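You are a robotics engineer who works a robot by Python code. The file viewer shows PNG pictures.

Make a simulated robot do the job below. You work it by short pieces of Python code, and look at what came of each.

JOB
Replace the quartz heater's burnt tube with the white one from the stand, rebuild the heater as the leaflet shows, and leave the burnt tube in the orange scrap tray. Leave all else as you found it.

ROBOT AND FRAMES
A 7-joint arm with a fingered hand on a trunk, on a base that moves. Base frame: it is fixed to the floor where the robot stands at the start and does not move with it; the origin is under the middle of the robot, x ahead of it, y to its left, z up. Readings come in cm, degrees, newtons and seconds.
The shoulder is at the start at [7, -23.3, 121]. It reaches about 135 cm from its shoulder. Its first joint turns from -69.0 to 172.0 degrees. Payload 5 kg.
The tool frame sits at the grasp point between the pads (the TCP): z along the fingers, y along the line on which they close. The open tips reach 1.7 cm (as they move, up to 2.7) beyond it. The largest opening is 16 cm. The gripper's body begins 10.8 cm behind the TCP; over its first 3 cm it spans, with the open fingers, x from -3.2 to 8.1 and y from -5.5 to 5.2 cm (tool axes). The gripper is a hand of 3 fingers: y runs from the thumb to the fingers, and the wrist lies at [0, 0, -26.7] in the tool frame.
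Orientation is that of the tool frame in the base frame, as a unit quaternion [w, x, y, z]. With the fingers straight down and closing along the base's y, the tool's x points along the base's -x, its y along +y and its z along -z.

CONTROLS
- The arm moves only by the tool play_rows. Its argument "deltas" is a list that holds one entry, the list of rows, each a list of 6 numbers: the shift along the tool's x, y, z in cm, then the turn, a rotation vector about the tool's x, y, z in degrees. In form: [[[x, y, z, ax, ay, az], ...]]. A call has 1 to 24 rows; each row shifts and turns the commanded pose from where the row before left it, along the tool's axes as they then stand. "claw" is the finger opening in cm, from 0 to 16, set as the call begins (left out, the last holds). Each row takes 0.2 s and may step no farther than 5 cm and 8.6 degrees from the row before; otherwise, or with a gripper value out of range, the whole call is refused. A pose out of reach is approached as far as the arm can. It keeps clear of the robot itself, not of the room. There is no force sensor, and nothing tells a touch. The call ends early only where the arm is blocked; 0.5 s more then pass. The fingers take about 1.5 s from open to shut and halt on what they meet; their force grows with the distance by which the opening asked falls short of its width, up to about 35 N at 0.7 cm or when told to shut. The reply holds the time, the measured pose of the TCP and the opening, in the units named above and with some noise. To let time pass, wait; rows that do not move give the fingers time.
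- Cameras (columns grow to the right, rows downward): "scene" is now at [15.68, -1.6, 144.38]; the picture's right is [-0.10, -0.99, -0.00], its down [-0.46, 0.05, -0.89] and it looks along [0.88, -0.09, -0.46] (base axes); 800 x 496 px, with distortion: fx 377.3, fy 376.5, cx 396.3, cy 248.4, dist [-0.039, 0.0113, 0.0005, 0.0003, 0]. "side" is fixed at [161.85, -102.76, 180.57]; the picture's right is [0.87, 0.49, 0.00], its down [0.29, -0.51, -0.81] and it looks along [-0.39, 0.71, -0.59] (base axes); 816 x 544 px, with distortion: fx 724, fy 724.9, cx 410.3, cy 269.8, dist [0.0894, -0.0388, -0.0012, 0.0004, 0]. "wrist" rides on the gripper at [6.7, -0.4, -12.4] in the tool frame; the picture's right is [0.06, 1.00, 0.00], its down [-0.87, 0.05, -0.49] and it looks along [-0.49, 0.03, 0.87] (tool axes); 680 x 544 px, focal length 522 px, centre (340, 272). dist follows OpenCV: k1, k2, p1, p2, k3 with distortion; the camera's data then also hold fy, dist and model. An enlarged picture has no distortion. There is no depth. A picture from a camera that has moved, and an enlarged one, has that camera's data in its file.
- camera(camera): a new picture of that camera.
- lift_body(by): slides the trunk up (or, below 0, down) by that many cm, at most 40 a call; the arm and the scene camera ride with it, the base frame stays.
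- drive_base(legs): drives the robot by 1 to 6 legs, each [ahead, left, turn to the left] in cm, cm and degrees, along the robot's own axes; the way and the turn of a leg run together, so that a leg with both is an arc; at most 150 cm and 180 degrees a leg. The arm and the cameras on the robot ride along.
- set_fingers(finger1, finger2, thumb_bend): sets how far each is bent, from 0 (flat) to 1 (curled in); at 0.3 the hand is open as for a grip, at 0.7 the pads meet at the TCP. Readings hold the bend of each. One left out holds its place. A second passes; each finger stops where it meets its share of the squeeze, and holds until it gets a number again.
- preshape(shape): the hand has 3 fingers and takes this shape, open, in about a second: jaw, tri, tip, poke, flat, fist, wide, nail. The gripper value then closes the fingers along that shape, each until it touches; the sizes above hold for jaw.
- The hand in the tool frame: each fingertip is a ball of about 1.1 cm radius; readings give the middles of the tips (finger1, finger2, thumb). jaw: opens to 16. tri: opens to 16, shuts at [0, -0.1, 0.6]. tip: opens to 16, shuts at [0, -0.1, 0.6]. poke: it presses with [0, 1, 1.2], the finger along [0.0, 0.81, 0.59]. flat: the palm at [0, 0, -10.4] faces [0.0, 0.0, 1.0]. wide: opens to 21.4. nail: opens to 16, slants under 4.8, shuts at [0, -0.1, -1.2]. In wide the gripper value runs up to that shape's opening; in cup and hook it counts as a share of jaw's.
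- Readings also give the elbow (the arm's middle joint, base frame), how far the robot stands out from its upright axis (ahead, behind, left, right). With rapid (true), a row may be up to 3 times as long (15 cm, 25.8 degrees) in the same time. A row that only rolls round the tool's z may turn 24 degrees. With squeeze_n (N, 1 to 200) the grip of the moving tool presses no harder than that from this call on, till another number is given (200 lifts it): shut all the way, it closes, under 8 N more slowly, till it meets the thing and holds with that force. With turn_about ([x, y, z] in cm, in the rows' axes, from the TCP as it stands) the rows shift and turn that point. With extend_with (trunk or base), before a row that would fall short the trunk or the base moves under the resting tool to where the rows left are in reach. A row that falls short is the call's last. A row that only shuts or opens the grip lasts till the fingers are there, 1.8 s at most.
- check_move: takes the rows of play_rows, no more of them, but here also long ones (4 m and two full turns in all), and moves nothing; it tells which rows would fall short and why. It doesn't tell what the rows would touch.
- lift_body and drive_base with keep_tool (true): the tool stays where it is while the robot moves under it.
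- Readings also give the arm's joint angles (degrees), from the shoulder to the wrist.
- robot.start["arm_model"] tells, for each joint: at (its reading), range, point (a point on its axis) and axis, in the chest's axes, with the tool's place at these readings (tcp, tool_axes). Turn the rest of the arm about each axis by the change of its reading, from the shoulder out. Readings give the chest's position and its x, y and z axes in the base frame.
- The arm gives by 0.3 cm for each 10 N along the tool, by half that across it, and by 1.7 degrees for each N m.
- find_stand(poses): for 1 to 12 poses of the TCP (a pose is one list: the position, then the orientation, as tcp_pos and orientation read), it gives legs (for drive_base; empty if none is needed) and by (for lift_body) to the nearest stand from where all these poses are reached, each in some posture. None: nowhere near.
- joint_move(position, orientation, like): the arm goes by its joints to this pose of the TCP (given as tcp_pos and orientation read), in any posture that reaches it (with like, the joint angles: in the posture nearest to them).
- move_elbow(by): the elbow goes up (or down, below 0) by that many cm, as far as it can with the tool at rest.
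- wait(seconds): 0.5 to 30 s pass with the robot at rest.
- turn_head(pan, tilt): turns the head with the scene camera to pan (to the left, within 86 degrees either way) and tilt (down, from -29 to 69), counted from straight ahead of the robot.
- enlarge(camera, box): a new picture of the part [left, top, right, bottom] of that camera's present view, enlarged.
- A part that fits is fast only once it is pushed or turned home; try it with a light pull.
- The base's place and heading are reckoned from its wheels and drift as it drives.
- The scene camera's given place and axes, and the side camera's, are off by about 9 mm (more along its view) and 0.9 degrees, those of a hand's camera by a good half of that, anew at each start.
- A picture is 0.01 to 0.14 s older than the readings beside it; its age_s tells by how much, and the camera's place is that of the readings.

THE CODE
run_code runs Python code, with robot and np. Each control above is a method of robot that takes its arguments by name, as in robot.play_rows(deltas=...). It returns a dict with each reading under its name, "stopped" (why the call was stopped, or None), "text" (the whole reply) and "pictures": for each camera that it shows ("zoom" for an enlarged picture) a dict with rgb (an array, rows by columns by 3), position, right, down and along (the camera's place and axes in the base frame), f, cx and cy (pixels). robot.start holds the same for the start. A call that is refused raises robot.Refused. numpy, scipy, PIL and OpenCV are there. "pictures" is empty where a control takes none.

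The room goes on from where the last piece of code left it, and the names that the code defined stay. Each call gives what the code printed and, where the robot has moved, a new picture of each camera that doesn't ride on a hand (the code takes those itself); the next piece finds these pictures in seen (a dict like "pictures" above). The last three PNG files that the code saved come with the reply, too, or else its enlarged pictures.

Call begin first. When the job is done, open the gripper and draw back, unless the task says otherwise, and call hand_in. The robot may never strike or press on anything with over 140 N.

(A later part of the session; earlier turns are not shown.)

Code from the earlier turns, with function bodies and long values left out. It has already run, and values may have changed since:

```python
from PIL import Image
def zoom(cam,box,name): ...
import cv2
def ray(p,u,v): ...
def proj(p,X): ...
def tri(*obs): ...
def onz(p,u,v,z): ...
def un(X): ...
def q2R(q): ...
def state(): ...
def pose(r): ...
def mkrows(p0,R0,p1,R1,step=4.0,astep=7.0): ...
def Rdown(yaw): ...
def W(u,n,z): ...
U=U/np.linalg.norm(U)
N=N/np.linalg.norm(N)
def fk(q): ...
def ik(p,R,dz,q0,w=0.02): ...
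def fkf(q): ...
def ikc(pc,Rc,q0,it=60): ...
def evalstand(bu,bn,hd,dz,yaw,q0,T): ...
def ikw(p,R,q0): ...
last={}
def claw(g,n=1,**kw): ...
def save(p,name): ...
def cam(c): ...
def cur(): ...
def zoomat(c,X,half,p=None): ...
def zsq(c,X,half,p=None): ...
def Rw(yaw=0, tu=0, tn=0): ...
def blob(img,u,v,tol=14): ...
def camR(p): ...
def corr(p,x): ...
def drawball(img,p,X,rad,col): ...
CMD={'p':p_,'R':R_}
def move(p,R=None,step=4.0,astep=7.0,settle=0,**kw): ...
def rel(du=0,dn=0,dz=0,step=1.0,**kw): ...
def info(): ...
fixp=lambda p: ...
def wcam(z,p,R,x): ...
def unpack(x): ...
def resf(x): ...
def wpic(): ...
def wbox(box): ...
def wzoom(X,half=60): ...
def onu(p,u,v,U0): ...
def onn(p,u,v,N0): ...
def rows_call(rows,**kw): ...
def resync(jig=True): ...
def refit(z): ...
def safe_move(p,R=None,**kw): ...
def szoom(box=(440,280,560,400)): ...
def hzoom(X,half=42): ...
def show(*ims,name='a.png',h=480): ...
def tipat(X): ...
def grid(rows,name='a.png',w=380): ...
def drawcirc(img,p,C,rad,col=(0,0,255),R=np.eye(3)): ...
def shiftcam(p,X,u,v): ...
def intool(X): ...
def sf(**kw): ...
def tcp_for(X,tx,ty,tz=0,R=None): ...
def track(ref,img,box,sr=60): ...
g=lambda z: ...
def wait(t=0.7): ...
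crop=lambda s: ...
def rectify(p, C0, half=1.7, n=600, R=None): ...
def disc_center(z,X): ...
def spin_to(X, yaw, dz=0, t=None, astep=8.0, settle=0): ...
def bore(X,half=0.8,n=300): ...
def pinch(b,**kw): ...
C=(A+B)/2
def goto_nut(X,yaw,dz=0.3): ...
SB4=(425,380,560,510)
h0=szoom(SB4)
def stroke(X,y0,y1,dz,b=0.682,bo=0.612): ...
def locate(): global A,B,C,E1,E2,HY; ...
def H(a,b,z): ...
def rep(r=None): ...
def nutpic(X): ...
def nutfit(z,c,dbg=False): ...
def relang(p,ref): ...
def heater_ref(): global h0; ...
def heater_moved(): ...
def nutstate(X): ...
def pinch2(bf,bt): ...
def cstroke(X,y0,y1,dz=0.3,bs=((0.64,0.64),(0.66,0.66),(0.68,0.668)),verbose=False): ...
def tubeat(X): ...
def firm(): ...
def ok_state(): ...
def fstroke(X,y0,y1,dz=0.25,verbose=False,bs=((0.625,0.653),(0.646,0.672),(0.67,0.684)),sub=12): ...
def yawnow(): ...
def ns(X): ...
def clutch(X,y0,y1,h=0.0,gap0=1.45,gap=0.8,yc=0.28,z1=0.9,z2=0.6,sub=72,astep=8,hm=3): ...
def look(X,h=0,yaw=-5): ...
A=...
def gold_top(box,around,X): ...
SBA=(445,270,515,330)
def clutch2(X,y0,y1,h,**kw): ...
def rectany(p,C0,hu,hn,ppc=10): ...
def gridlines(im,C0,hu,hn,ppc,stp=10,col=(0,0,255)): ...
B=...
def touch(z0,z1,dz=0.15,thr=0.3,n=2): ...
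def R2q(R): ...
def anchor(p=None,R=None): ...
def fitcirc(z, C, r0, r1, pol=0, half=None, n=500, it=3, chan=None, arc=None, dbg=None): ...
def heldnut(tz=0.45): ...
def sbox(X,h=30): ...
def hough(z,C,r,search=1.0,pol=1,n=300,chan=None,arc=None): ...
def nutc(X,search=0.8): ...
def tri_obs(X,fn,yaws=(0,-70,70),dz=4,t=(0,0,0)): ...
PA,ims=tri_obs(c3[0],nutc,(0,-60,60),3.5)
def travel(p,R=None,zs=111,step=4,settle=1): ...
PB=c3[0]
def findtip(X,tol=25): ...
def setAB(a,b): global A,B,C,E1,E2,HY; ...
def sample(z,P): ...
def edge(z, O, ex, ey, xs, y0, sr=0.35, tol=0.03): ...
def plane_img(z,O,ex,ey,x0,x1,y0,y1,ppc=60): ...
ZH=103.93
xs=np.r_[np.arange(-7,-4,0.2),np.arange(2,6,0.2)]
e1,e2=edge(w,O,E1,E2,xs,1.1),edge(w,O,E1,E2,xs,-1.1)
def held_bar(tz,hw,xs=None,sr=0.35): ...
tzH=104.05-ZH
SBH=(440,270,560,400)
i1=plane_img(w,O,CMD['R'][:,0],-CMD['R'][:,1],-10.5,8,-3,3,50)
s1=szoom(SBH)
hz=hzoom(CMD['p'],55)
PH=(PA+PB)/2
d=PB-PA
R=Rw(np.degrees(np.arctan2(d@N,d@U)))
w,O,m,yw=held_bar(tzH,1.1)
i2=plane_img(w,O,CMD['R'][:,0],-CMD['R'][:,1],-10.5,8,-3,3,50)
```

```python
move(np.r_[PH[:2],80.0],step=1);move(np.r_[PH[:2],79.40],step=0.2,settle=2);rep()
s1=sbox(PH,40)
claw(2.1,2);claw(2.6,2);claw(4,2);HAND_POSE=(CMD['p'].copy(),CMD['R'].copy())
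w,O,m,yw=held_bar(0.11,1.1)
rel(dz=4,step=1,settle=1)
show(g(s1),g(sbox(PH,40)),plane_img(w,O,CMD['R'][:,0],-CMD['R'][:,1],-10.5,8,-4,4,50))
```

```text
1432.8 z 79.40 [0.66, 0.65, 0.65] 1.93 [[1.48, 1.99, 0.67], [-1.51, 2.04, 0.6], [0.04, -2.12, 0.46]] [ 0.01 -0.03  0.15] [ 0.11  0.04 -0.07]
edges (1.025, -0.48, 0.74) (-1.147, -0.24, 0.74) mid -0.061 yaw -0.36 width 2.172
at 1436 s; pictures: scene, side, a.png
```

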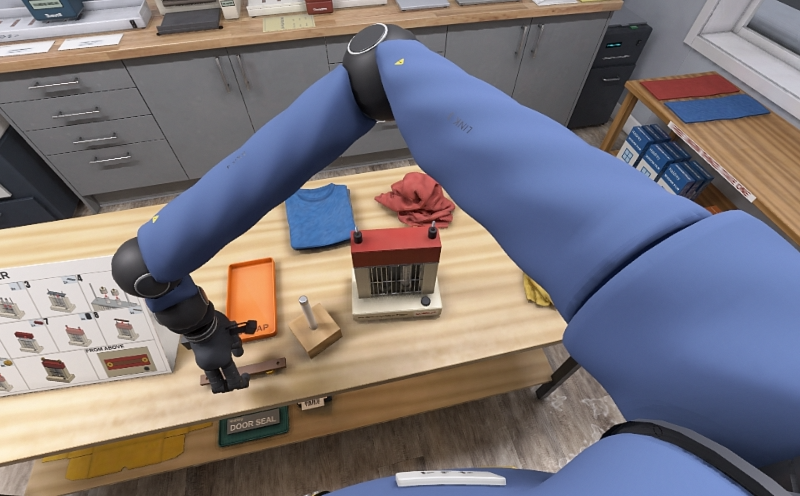

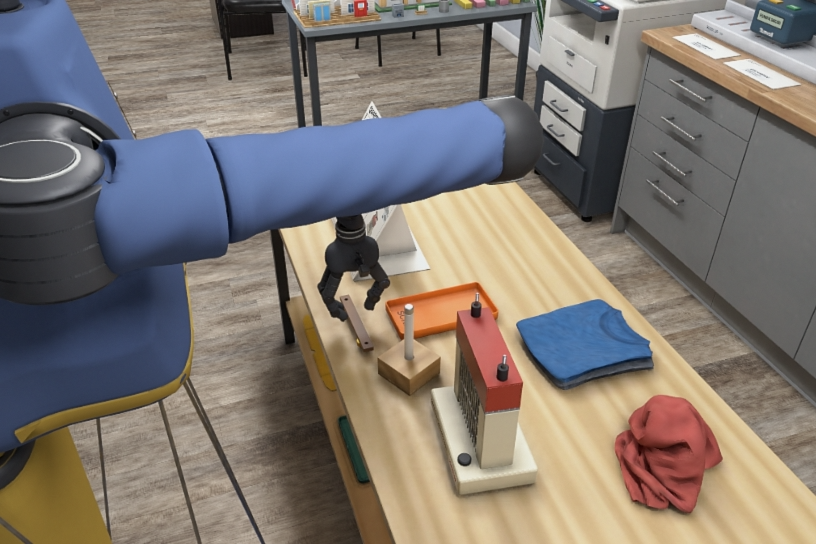

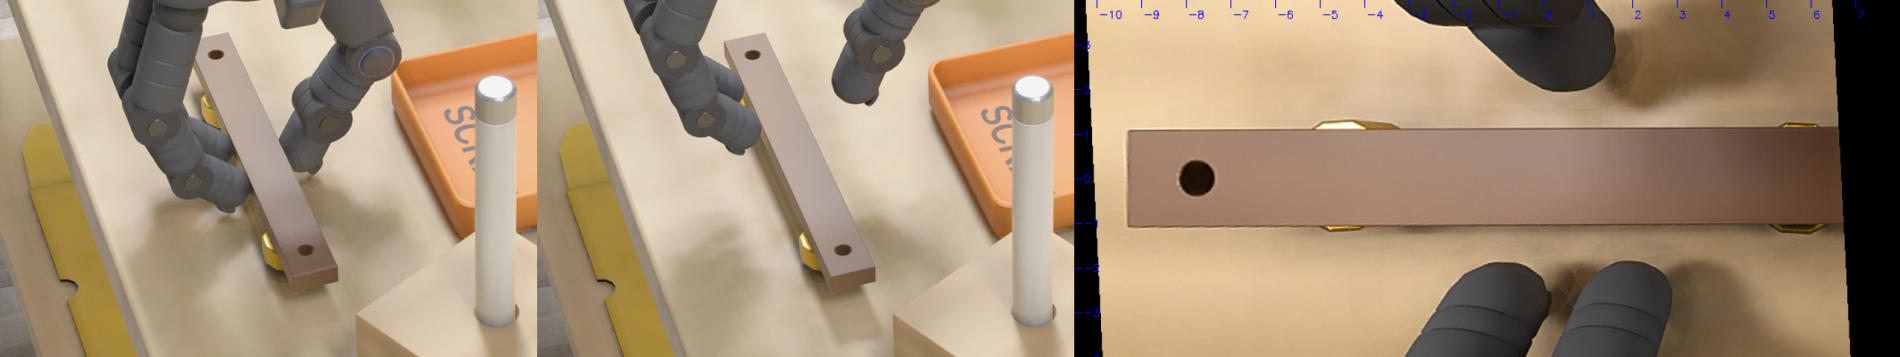

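```python
R=Rw(HY);ZS=102.93
SA=np.r_[A[:2],ZS]
travel(tcp_for(SA,0,0.45,7,R),R);anchor();claw(3,2)
a=tipat(A);print(un(a))
SA=np.r_[a[:2],ZS]
move(tcp_for(SA,0,0.45,2.5),step=1.5,settle=2)
a=tipat(A);print(un(a))
z=wzoom(SA,90);c=fitcirc(z,SA,0.7,1.1,half=2.2,chan=lambda f:np.sqrt(f.sum(2)+5));print(un(c[0]),c[1:3])
show(g(z),g({'rgb':c[3]}),g(szoom(SBA)))
```

```text
anchor [0.04 0.01 0.01] [0.   0.   0.18] [111.4, 24.1, -112.7, 118.4, -69.1, 10.6, 9.5]
[102.57  74.37 105.46]
[102.56  74.39 105.46]
[102.46  74.34 102.93] (0.889, 0.75)
at 1447 s; pictures: scene, side, a.png
```

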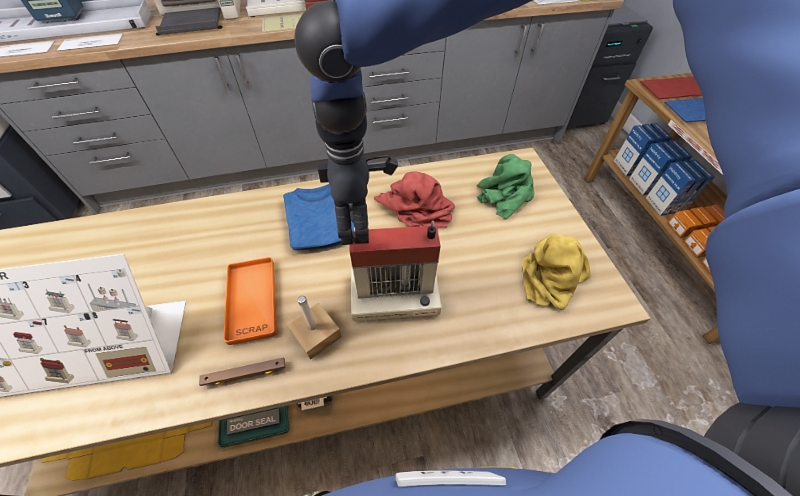

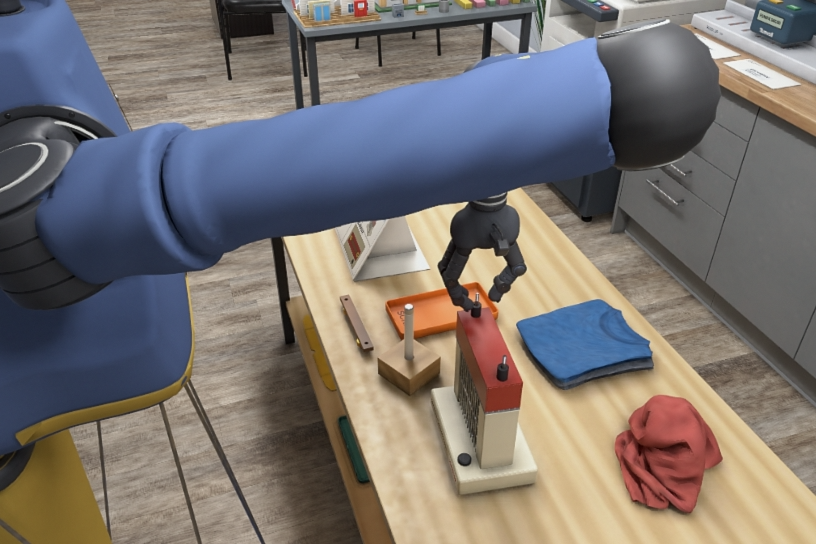

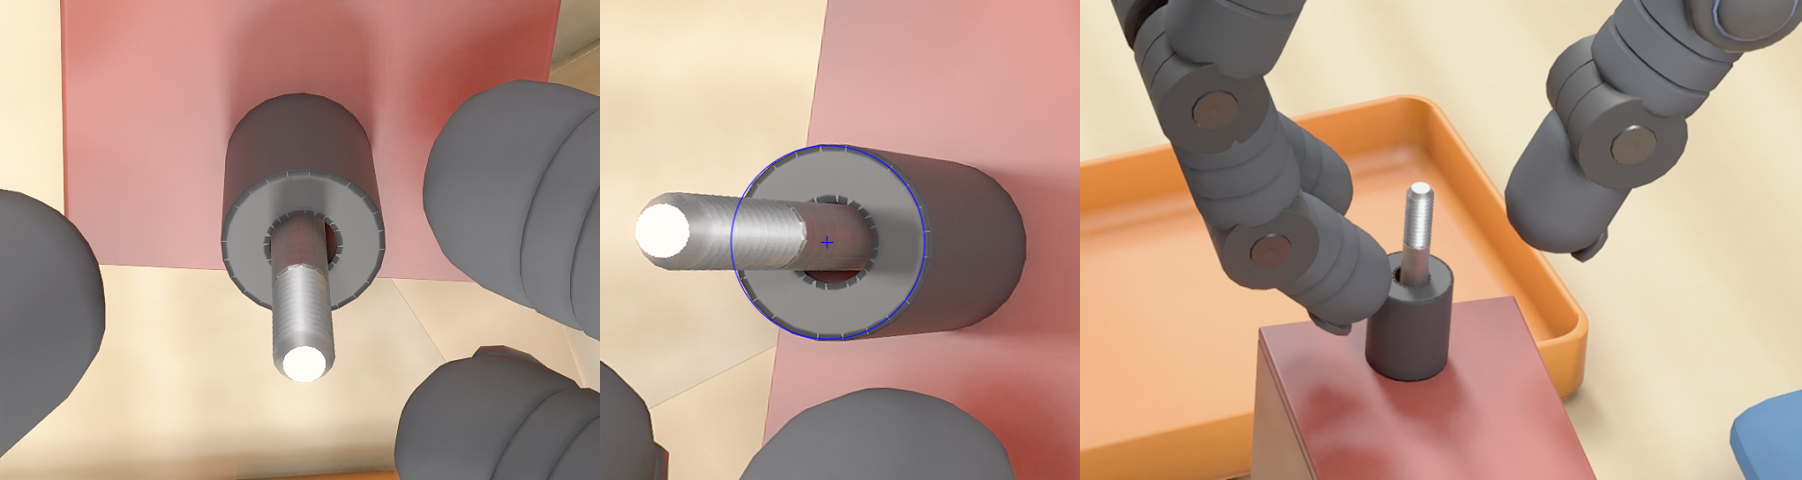

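```python
SA=np.r_[a[:2],ZS]
move(tcp_for(SA,0,0.42,0.0),step=0.8,settle=2);heater_ref();a=tipat(A);print(intool(a))
ims=[]
for gp in (1.55,1.2,0.9,0.6):
    claw(gp,3);rep();z=wzoom(SA,100);ims.append(g(z));print(heater_moved())
grid([ims[:2],ims[2:],[g(szoom(SBA)),g(hzoom(SA,20))]],w=700)
```

```text
[-0.04  0.46 -2.53]
1450.3 z 102.93 [0.66, 0.66, 0.66] 1.43 [[1.48, 1.87, 0.8], [-1.52, 1.94, 0.68], [0.02, -2.06, 0.53]] [ 0.05 -0.07  0.05] [0.   0.   0.18]
0
1451.4 z 102.93 [0.69, 0.69, 0.67] 1.19 [[1.49, 1.4, 0.49], [-1.6, 1.31, 0.51], [0.06, -1.46, 0.31]] [ 0.06 -0.08  0.02] [0.   0.   0.18]
0
1452.2 z 102.93 [0.69, 0.69, 0.68] 0.94 [[1.46, 1.37, 0.61], [-1.6, 1.31, 0.51], [0.0, -1.4, 0.43]] [ 0.06 -0.07  0.01] [0.   0.   0.18]
0
1453.3 z 102.93 [0.7, 0.7, 0.68] 0.71 [[1.49, 1.16, 0.52], [-1.48, 1.25, 0.56], [0.01, -1.32, 0.49]] [ 0.06 -0.04  0.02] [0.   0.   0.18]
0
at 1453 s; pictures: scene, side, a.png
```

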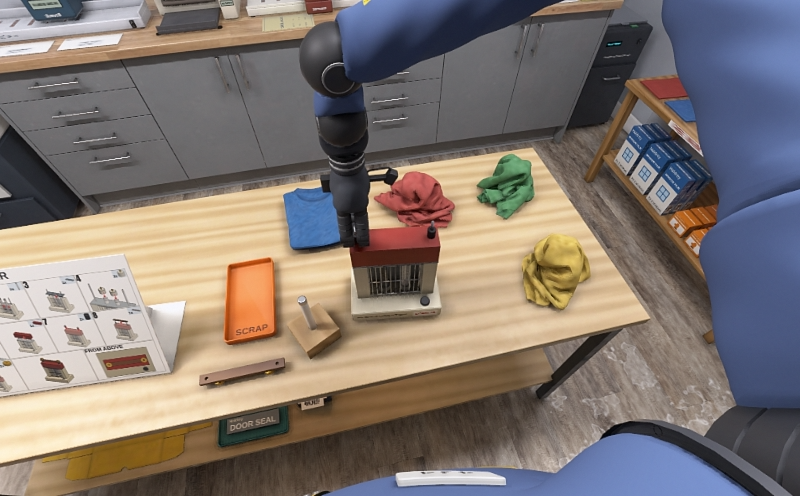

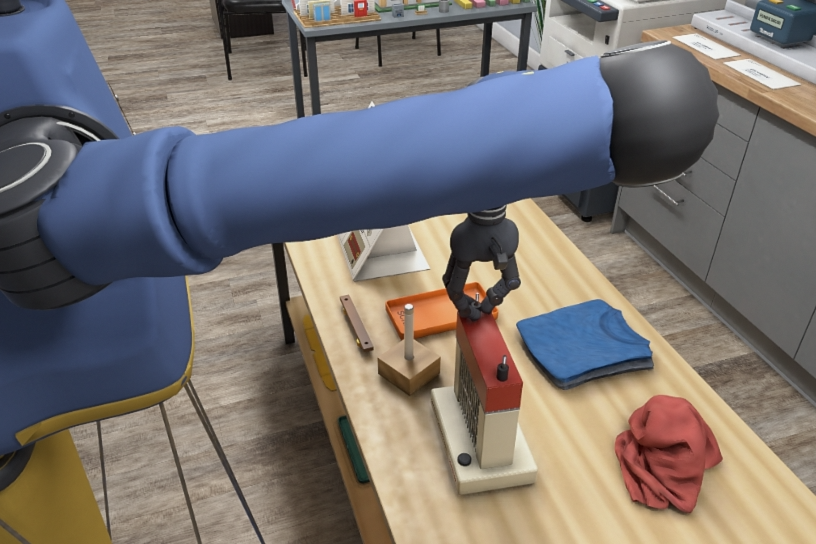

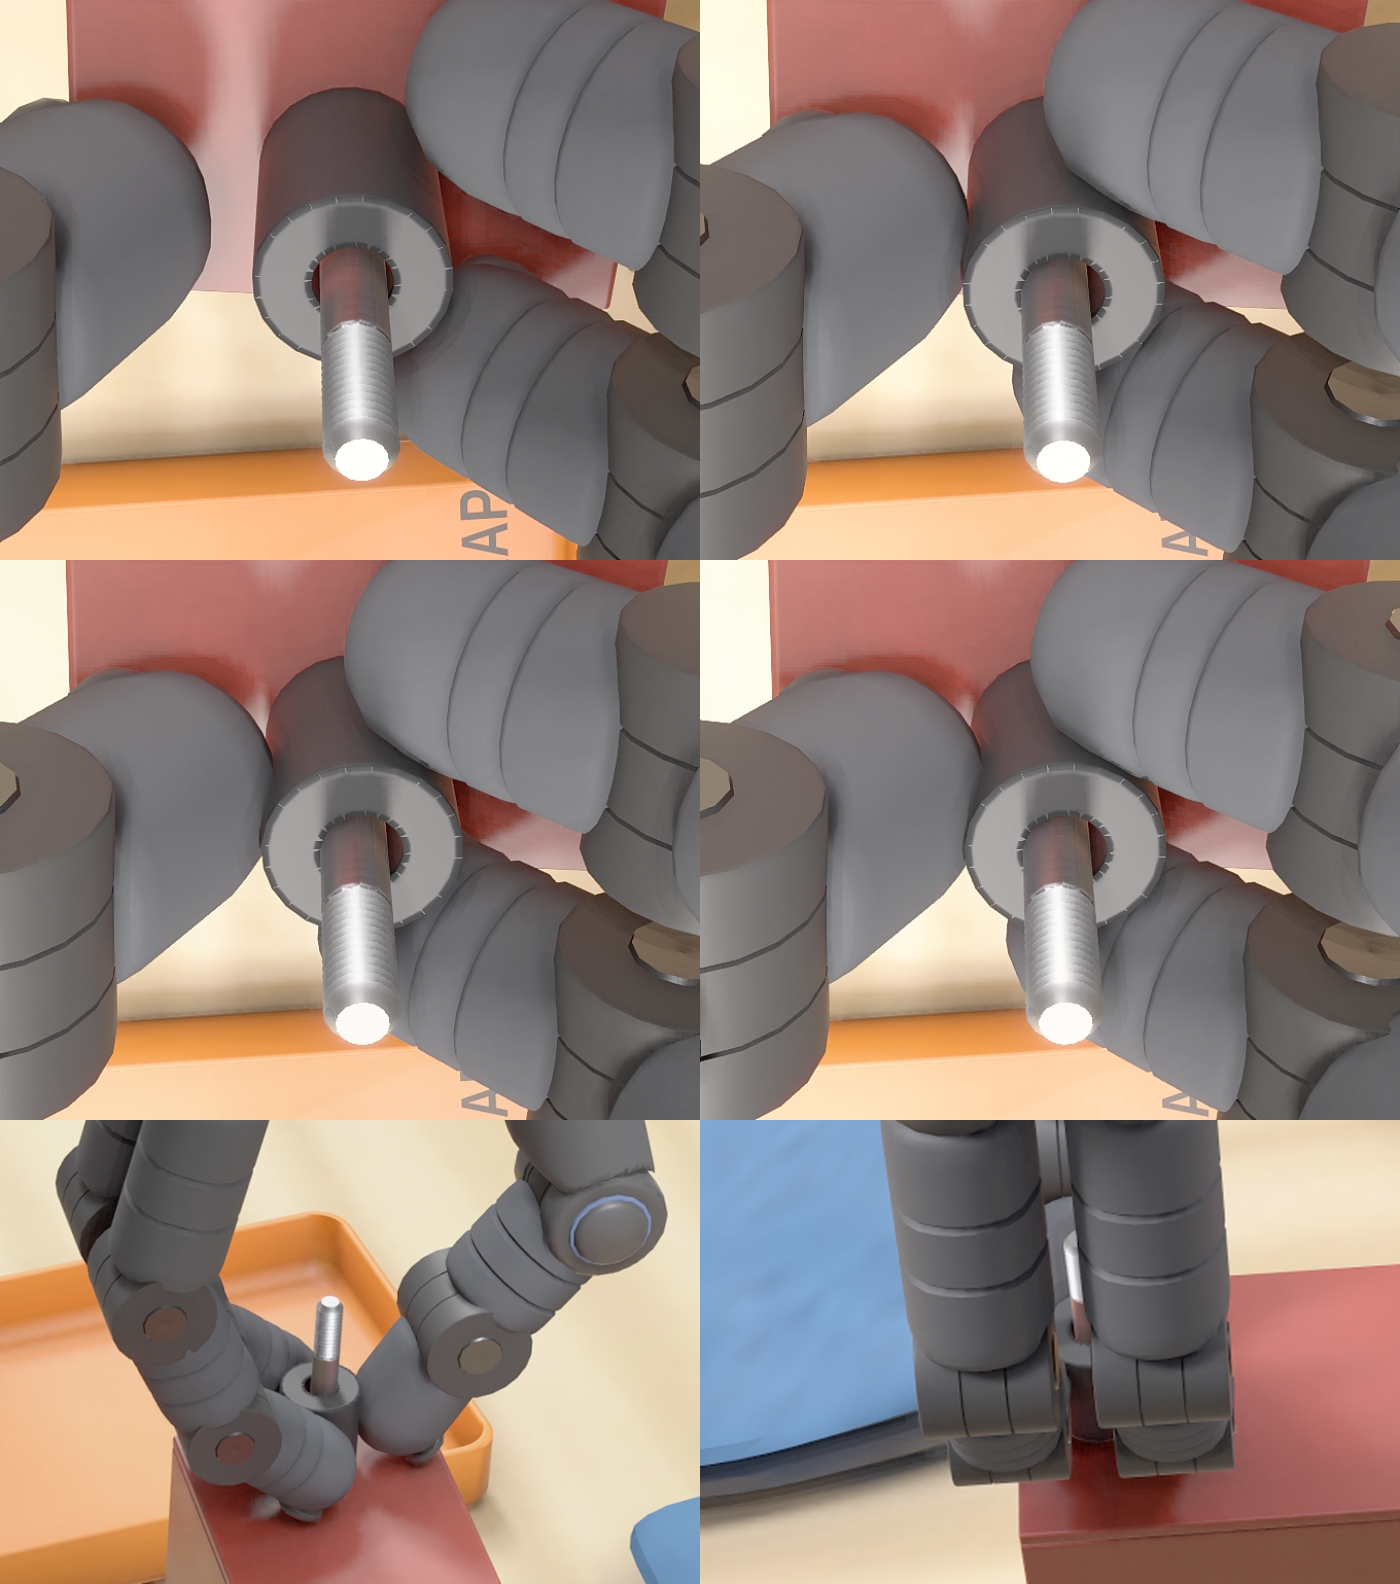

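```python
sq=lambda f:np.sqrt(f.sum(2)+5)
def spc(X,search=0.5):
    z=wzoom(X,90);last['z']=z;c=hough(z,X,0.41,search,1,chan=sq)
    return fitcirc(z,c,0.3,0.55,pol=1,half=1.6,chan=sq)
def heldsp(tz=0.0):
    X=CMD['p']+CMD['R']@np.array([0,0.5,tz]);c=spc(X);print('spacer in tool',intool(c[0]),c[1:3]);return c
ims=[]
rel(dz=1.5,step=0.3,settle=2);rep();c=heldsp();ims.append(g(last['z']));print(heater_moved())
rel(dz=1.8,step=0.3,settle=2);rep();c=heldsp();ims.append(g(last['z']));print(heater_moved())
grid([ims,[g(szoom(SBA)),cv2.resize(g({'rgb':c[3]}),(700,560))]],w=700)
```

```text
1455.2 z 104.43 [0.69, 0.7, 0.69] 0.45 [[1.5, 1.31, 0.56], [-1.59, 1.2, 0.57], [0.0, -1.51, 0.5]] [ 0.12  0.02 -0.1 ] [0.   0.   0.18]
spacer in tool [-0.08  0.51  0.  ] (0.437, 0.68)
0
1457.0 z 106.23 [0.69, 0.69, 0.69] 0.49 [[1.5, 1.31, 0.56], [-1.58, 1.31, 0.55], [0.0, -1.51, 0.5]] [0.05 0.03 0.09] [0.   0.   0.18]
spacer in tool [-0.09  0.55  0.  ] (0.403, 0.72)
0
at 1457 s; pictures: scene, side, a.png
```

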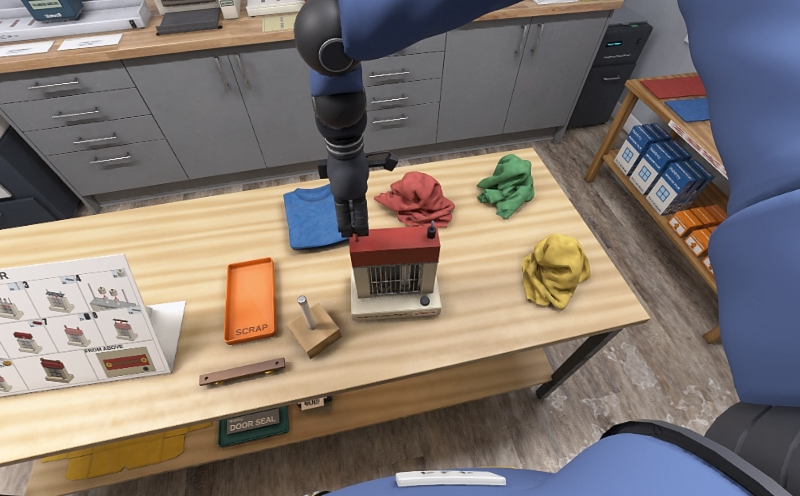

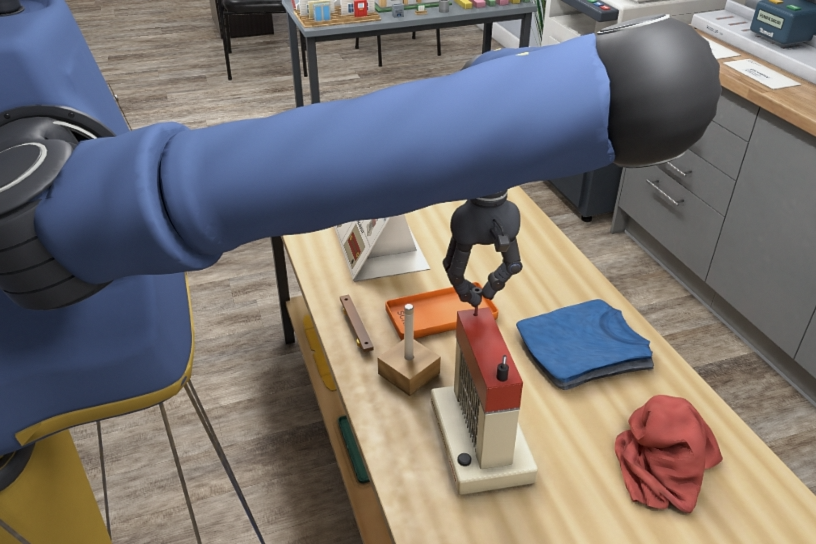

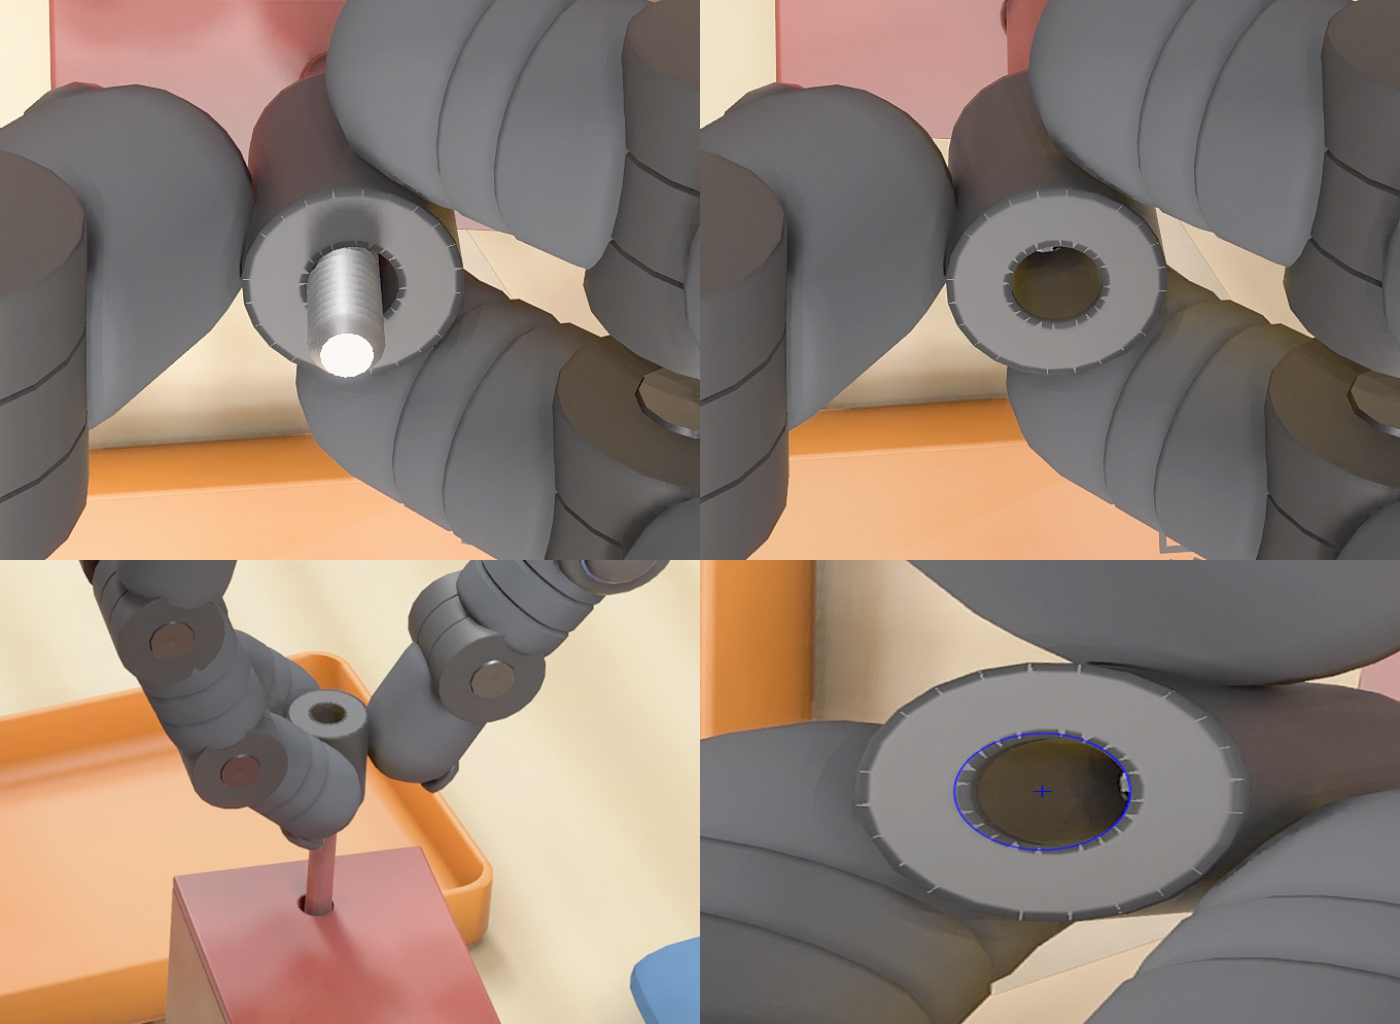

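```python
claw(0.28,4);rep();c=heldsp();z1=g(last['z']);print(heater_moved())
wait(1.0);rep();c=heldsp()
show(z1,g(last['z']),g(szoom(SBA)))
```

```text
1458.5 z 106.23 [0.76, 0.74, 0.75] 0.0 [[1.51, -0.54, -0.11], [-1.53, 0.04, 0.25], [0.01, -0.11, -0.01]] [-0.04  0.26 -0.02] [0.11 0.03 0.18]
spacer in tool [-0.31  0.2   0.  ] (0.393, 0.43)
3
1459.7 z 106.23 [0.77, 0.74, 0.75] 0.0 [[1.51, -0.71, -0.02], [-1.42, -0.1, 0.15], [-0.02, -0.1, 0.01]] [-0.03  0.25 -0.03] [0.11 0.03 0.18]
spacer in tool [-0.44  1.07  0.  ] (0.447, 0.47)
at 1460 s; pictures: scene, side, a.png
```

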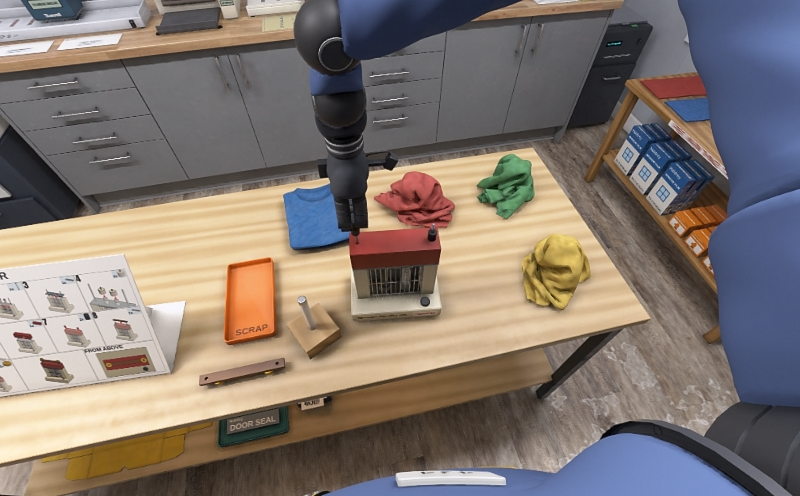

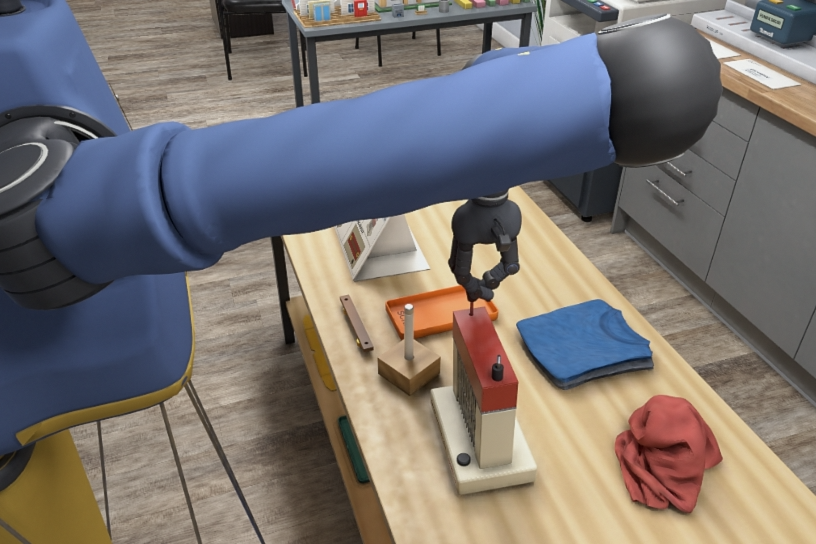

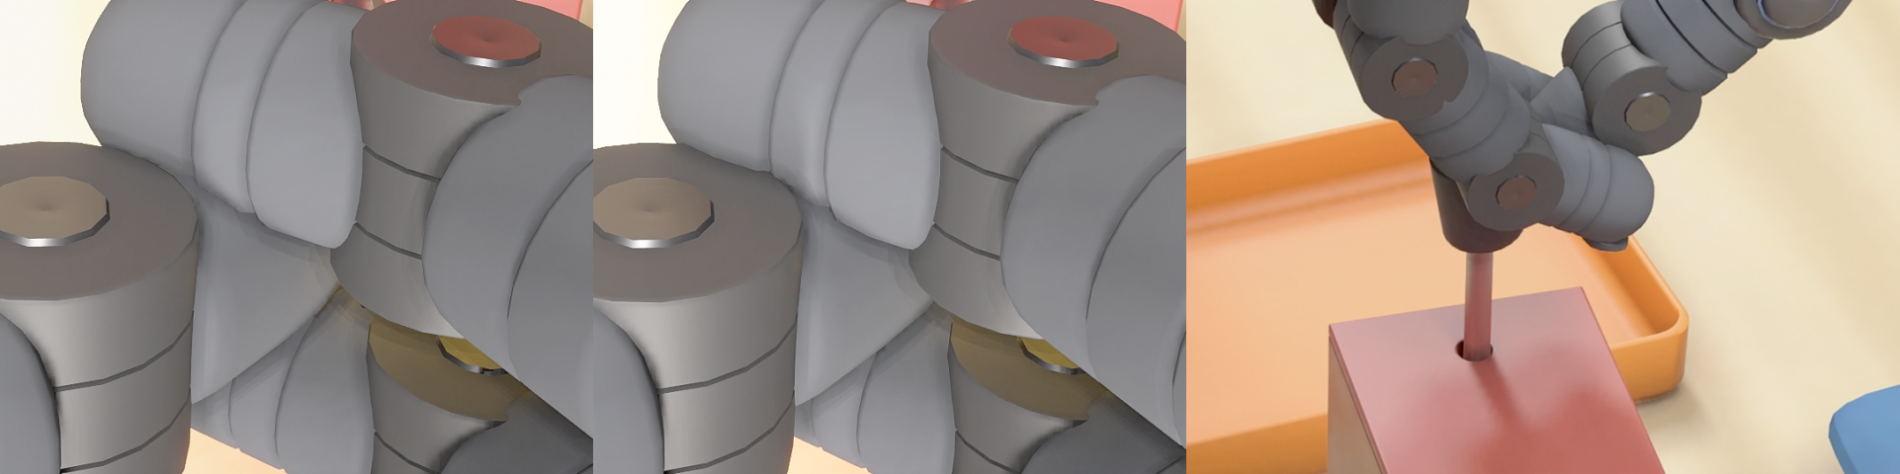

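```python
def sidepos():
    s=szoom(SB4);return [tuple(int(v) for v in track(h0,s,b,60)[:2]) for b in ((130,50,200,140),(240,330,320,400),(380,20,560,170),(480,380,620,480))],s
o,s=sidepos();print(o,h0['rgb'].shape)
k=np.linalg.norm(proj(s,H(9,0,98)+N)-proj(s,H(9,0,98)));print('px/cm',k)
ims=[h0['rgb'],s['rgb']]
for i in range(3):
    move(CMD['p']+0.25*E2,step=0.08,settle=2);o,s=sidepos();print(i,o);rep()
show(*ims,s)
```

```text
[(-2, 2), (-4, 0), (-17, -1), (-3, -4)] (542, 816, 3)
px/cm 25.61960464327929
0 [(-2, 0), (-3, 0), (-12, -1), (-2, -3)]
1461.2 z 106.23 [0.77, 0.75, 0.75] 0.0 [[1.51, -0.71, -0.02], [-1.42, -0.1, 0.15], [-0.02, -0.1, 0.01]] [ 0.11  0.13 -0.11] [0.11 0.03 0.18]
1 [(-1, 2), (-2, 0), (-8, -1), (-2, -2)]
1462.5 z 106.23 [0.77, 0.75, 0.75] 0.0 [[1.51, -0.71, -0.02], [-1.42, -0.1, 0.15], [-0.02, -0.1, 0.01]] [ 0.08  0.14 -0.  ] [0.11 0.03 0.18]
2 [(-1, 1), (-1, 0), (-5, 0), (-3, -1)]
1463.8 z 106.23 [0.77, 0.75, 0.75] 0.0 [[1.51, -0.71, -0.02], [-1.42, -0.1, 0.15], [-0.02, -0.1, 0.01]] [-0.    0.01 -0.05] [0.11 0.03 0.18]
at 1464 s; pictures: scene, side, a.png
```

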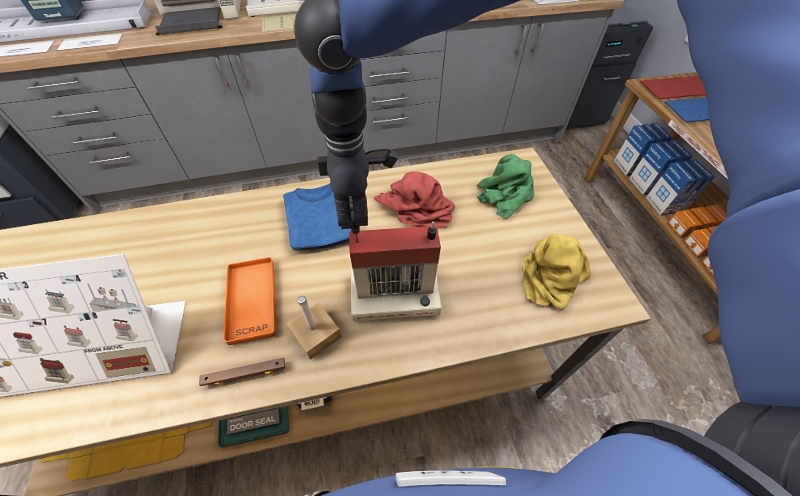

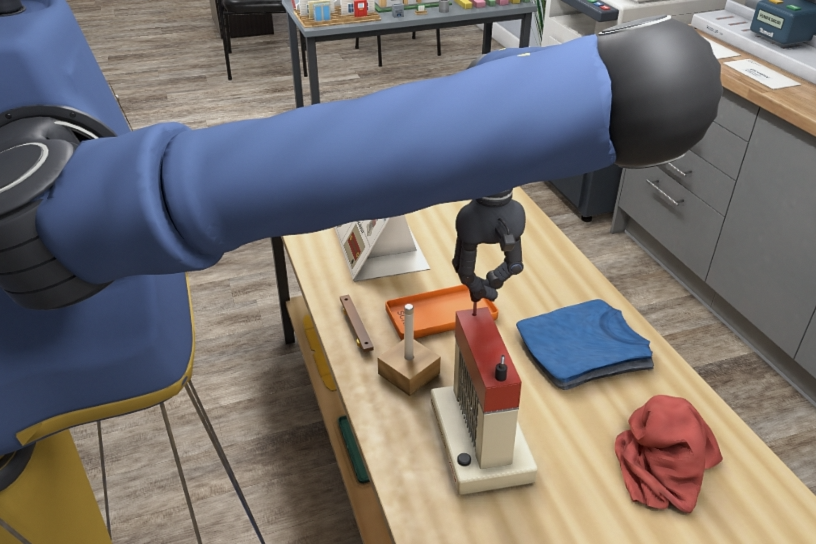

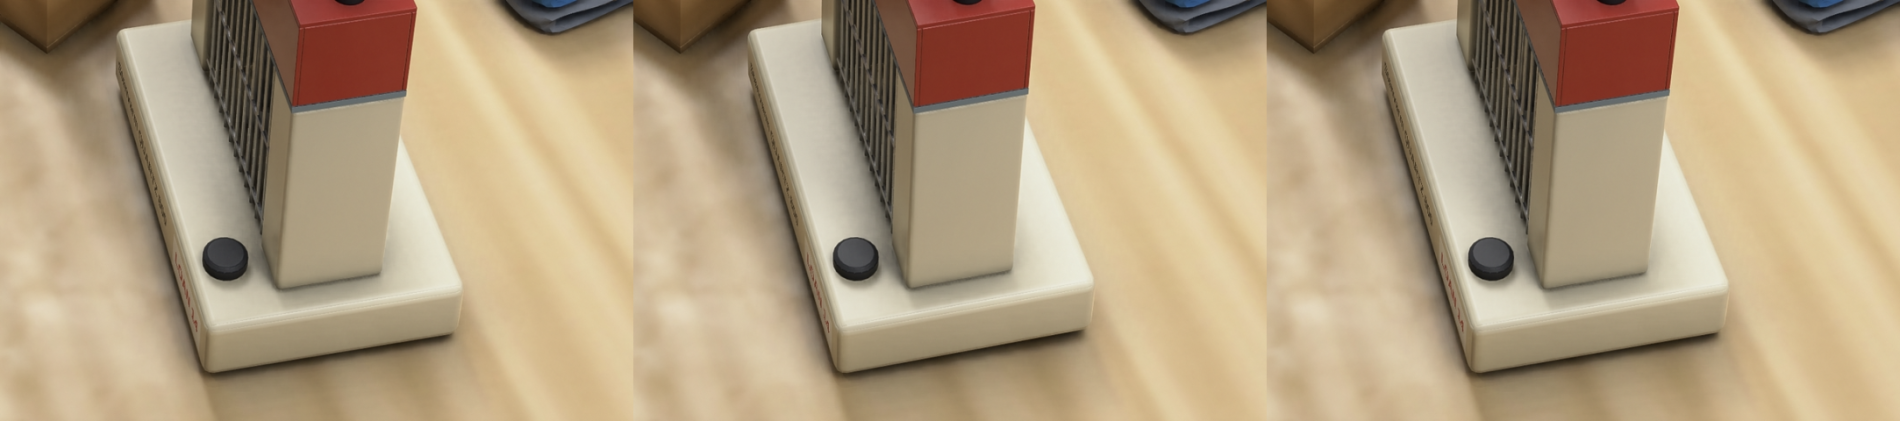

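```python
move(CMD['p']+0.22*E2,step=0.08,settle=2);o,s=sidepos();print(o);rep();print('rod in tool',intool(A))
show(g(sbox(A,24)),g(hzoom(A,22)),g(wzoom(A,150)))
```

```text
[(-1, -1), (0, 0), (-1, 0), (-1, 0)]
1464.9 z 106.23 [0.77, 0.75, 0.75] 0.0 [[1.51, -0.71, -0.02], [-1.56, -0.2, 0.15], [-0.02, -0.1, 0.01]] [ 0.03  0.14 -0.04] [0.11 0.03 0.18]
rod in tool [0.02 1.4  0.77]
at 1465 s; pictures: scene, side, a.png
```

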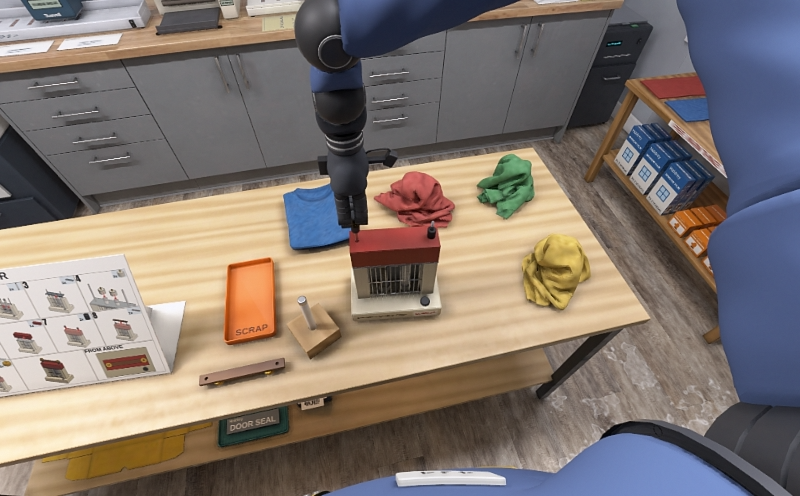

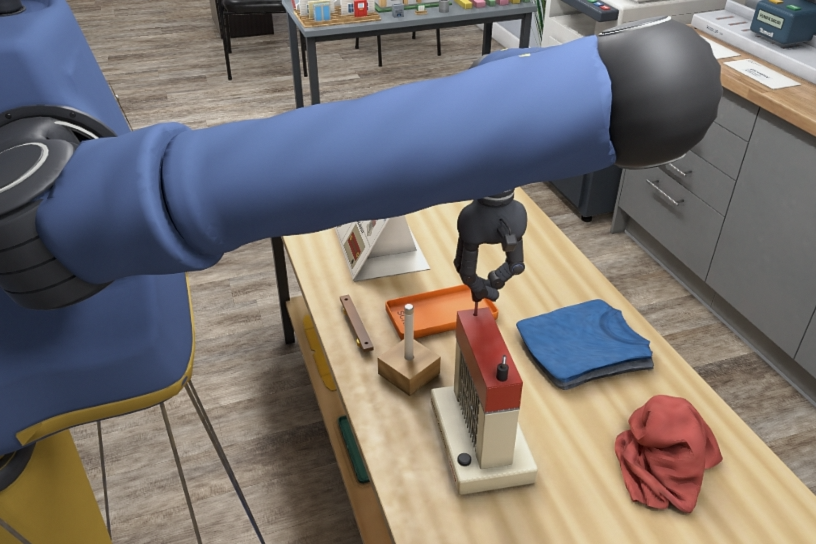

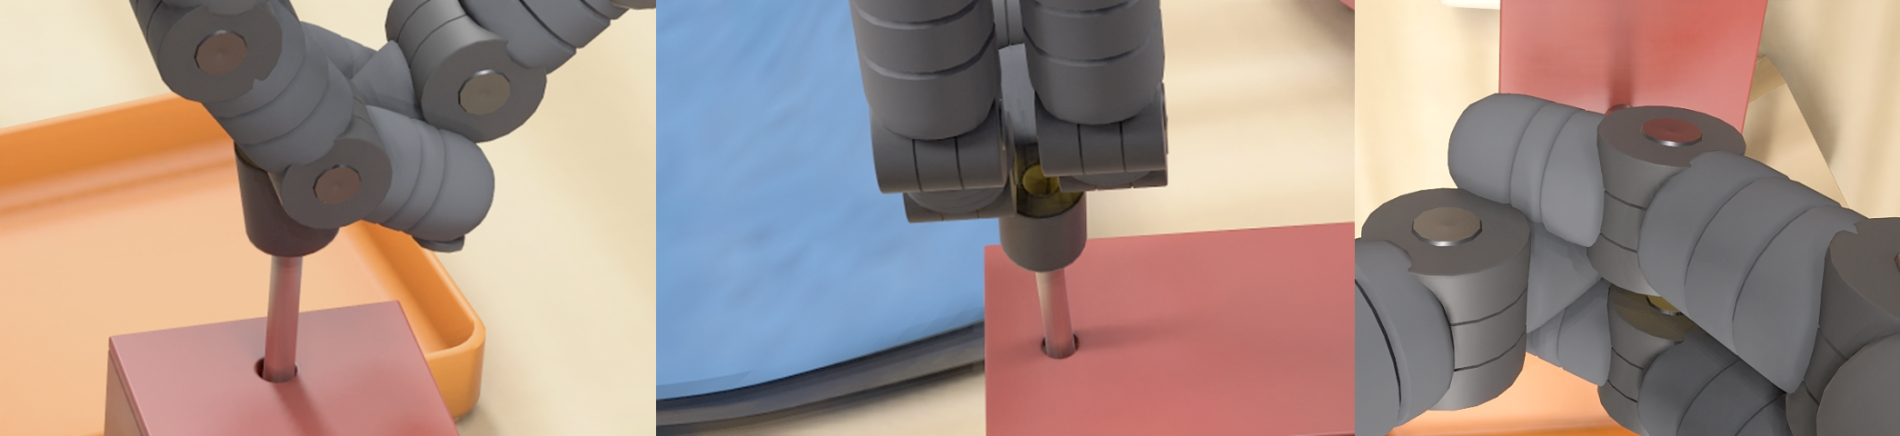

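```python
ims=[]
for tb in (0.735,0.70,0.62):
    sf(thumb_bend=tb);o,s=sidepos();print(o);ims.append(g(sbox(A-[0,0,1.5],24)))
    if abs(o[2][0])>6: break
show(*ims,g(hzoom(A,22)))
```

```text
{'thumb_bend': 0.735} 1465.8 [0.78, 0.76, 0.72] [[1.47, -1.03, -0.21], [-1.51, -0.48, 0.07], [-0.01, -0.44, -0.01]] err [-0.02 -0.03 -0.19]
[(-1, -1), (0, 0), (0, 0), (-1, 0)]
{'thumb_bend': 0.7} 1466.7 [0.78, 0.76, 0.72] [[1.47, -1.13, -0.23], [-1.5, -0.57, 0.11], [-0.04, -0.6, 0.13]] err [-0.03 -0.04 -0.17]
[(-1, -1), (0, 0), (0, 0), (-1, 0)]
{'thumb_bend': 0.62} 1467.6 [0.8, 0.78, 0.65] [[1.52, -1.57, -0.48], [-1.48, -1.18, -0.2], [-0.01, -1.42, 0.01]] err [-0.03 -0.04 -0.17]
[(-1, -1), (0, 0), (0, 0), (-1, 0)]
at 1468 s; pictures: scene, side, a.png
```

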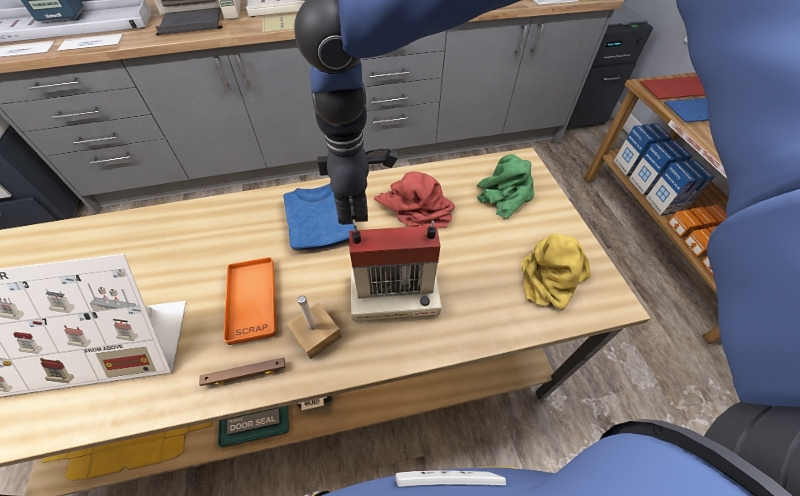

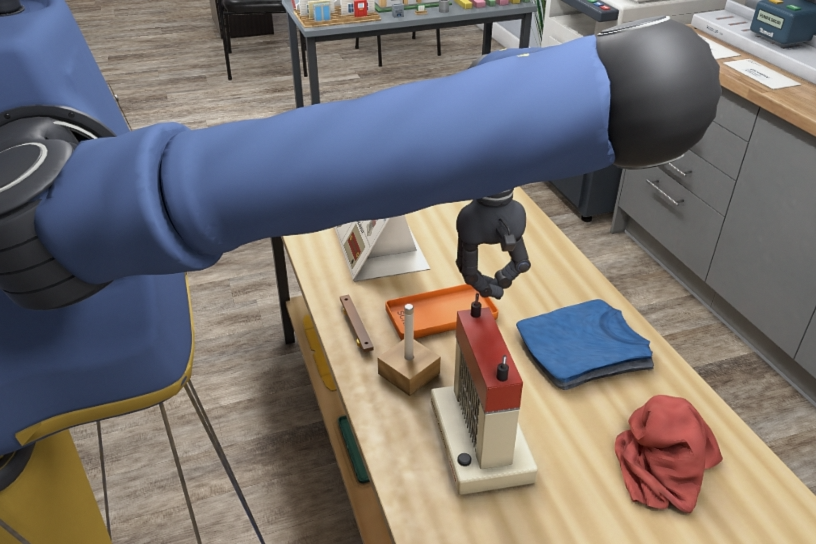

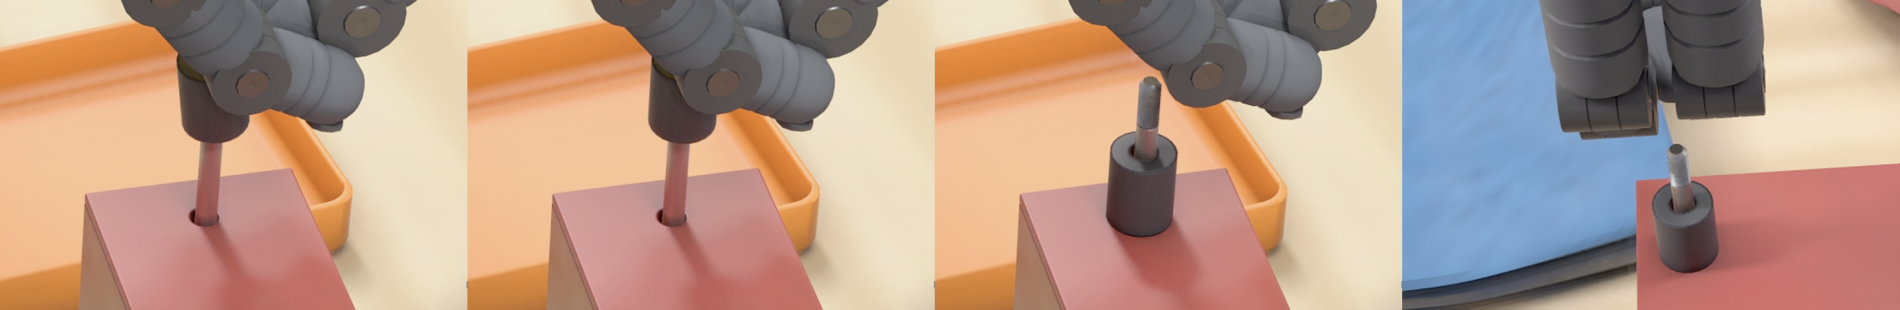

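```python
rel(dz=3.5,step=0.7);claw(3,6);rep()
R=Rw(HY);move(tcp_for(SA,0,0.55,6,R),R);anchor()
a=tipat(A);print(un(a));SA=np.r_[a[:2],ZS]
move(tcp_for(SA,0,0.55,2.5),step=1.5,settle=2);a=tipat(A);SA=np.r_[a[:2],ZS]
move(tcp_for(SA,0,0.55,0.0),step=0.8,settle=2);heater_ref();a=tipat(A);print(intool(a))
def trip(bf,bt=None):
    return sf(finger1=float(bf),finger2=float(bf),thumb_bend=float(bf if bt is None else bt))
ims=[]
for b in (0.66,0.675,0.683,0.69):
    trip(b);c=heldsp();ims.append(g(last['z']));print(sidepos()[0][2])
grid([ims[:2],ims[2:]],w=700)
```

```text
1471.0 z 109.73 [0.63, 0.62, 0.63] 2.96 [[1.48, 2.53, 0.57], [-1.53, 2.59, 0.65], [0.01, -2.76, 0.48]] [ 0.2  -0.15 -0.04] [0.   0.   0.18]
anchor [-0.11  0.09 -0.04] [0.   0.   0.18] [109.4, 24.3, -111.4, 118.0, -70.3, 9.3, 8.9]
[102.6   74.32 105.46]
[-0.03  0.63 -2.53]
{'finger1': 0.66, 'finger2': 0.66, 'thumb_bend': 0.66} 1477.6 [0.66, 0.66, 0.66] [[1.51, 1.82, 0.56], [-1.45, 1.9, 0.59], [-0.03, -2.04, 0.49]] err [0.13 0.06 0.01]
spacer in tool [-0.1   0.61  0.  ] (0.426, 0.66)
(0, 0)
{'finger1': 0.675, 'finger2': 0.675, 'thumb_bend': 0.675} 1478.5 [0.67, 0.67, 0.67] [[1.54, 1.7, 0.58], [-1.51, 1.69, 0.62], [0.0, -1.83, 0.48]] err [0.12 0.06 0.01]
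spacer in tool [-0.07  0.59  0.  ] (0.435, 0.68)
(0, 0)
{'finger1': 0.683, 'finger2': 0.683, 'thumb_bend': 0.683} 1479.8 [0.68, 0.69, 0.68] [[1.49, 1.45, 0.66], [-1.49, 1.37, 0.55], [-0.03, -1.68, 0.59]] err [-0.01 -0.16  0.08]
spacer in tool [-0.04  0.48  0.  ] (0.433, 0.69)
(0, 0)
{'finger1': 0.69, 'finger2': 0.69, 'thumb_bend': 0.69} 1480.7 [0.69, 0.68, 0.7] [[1.52, 1.21, 0.7], [-1.55, 1.14, 0.83], [0.03, -1.36, 0.64]] err [ 0.06 -0.12  0.13]
spacer in tool [-0.02  0.43  0.  ] (0.421, 0.72)
(-1, 0)
at 1481 s; pictures: scene, side, a.png
```

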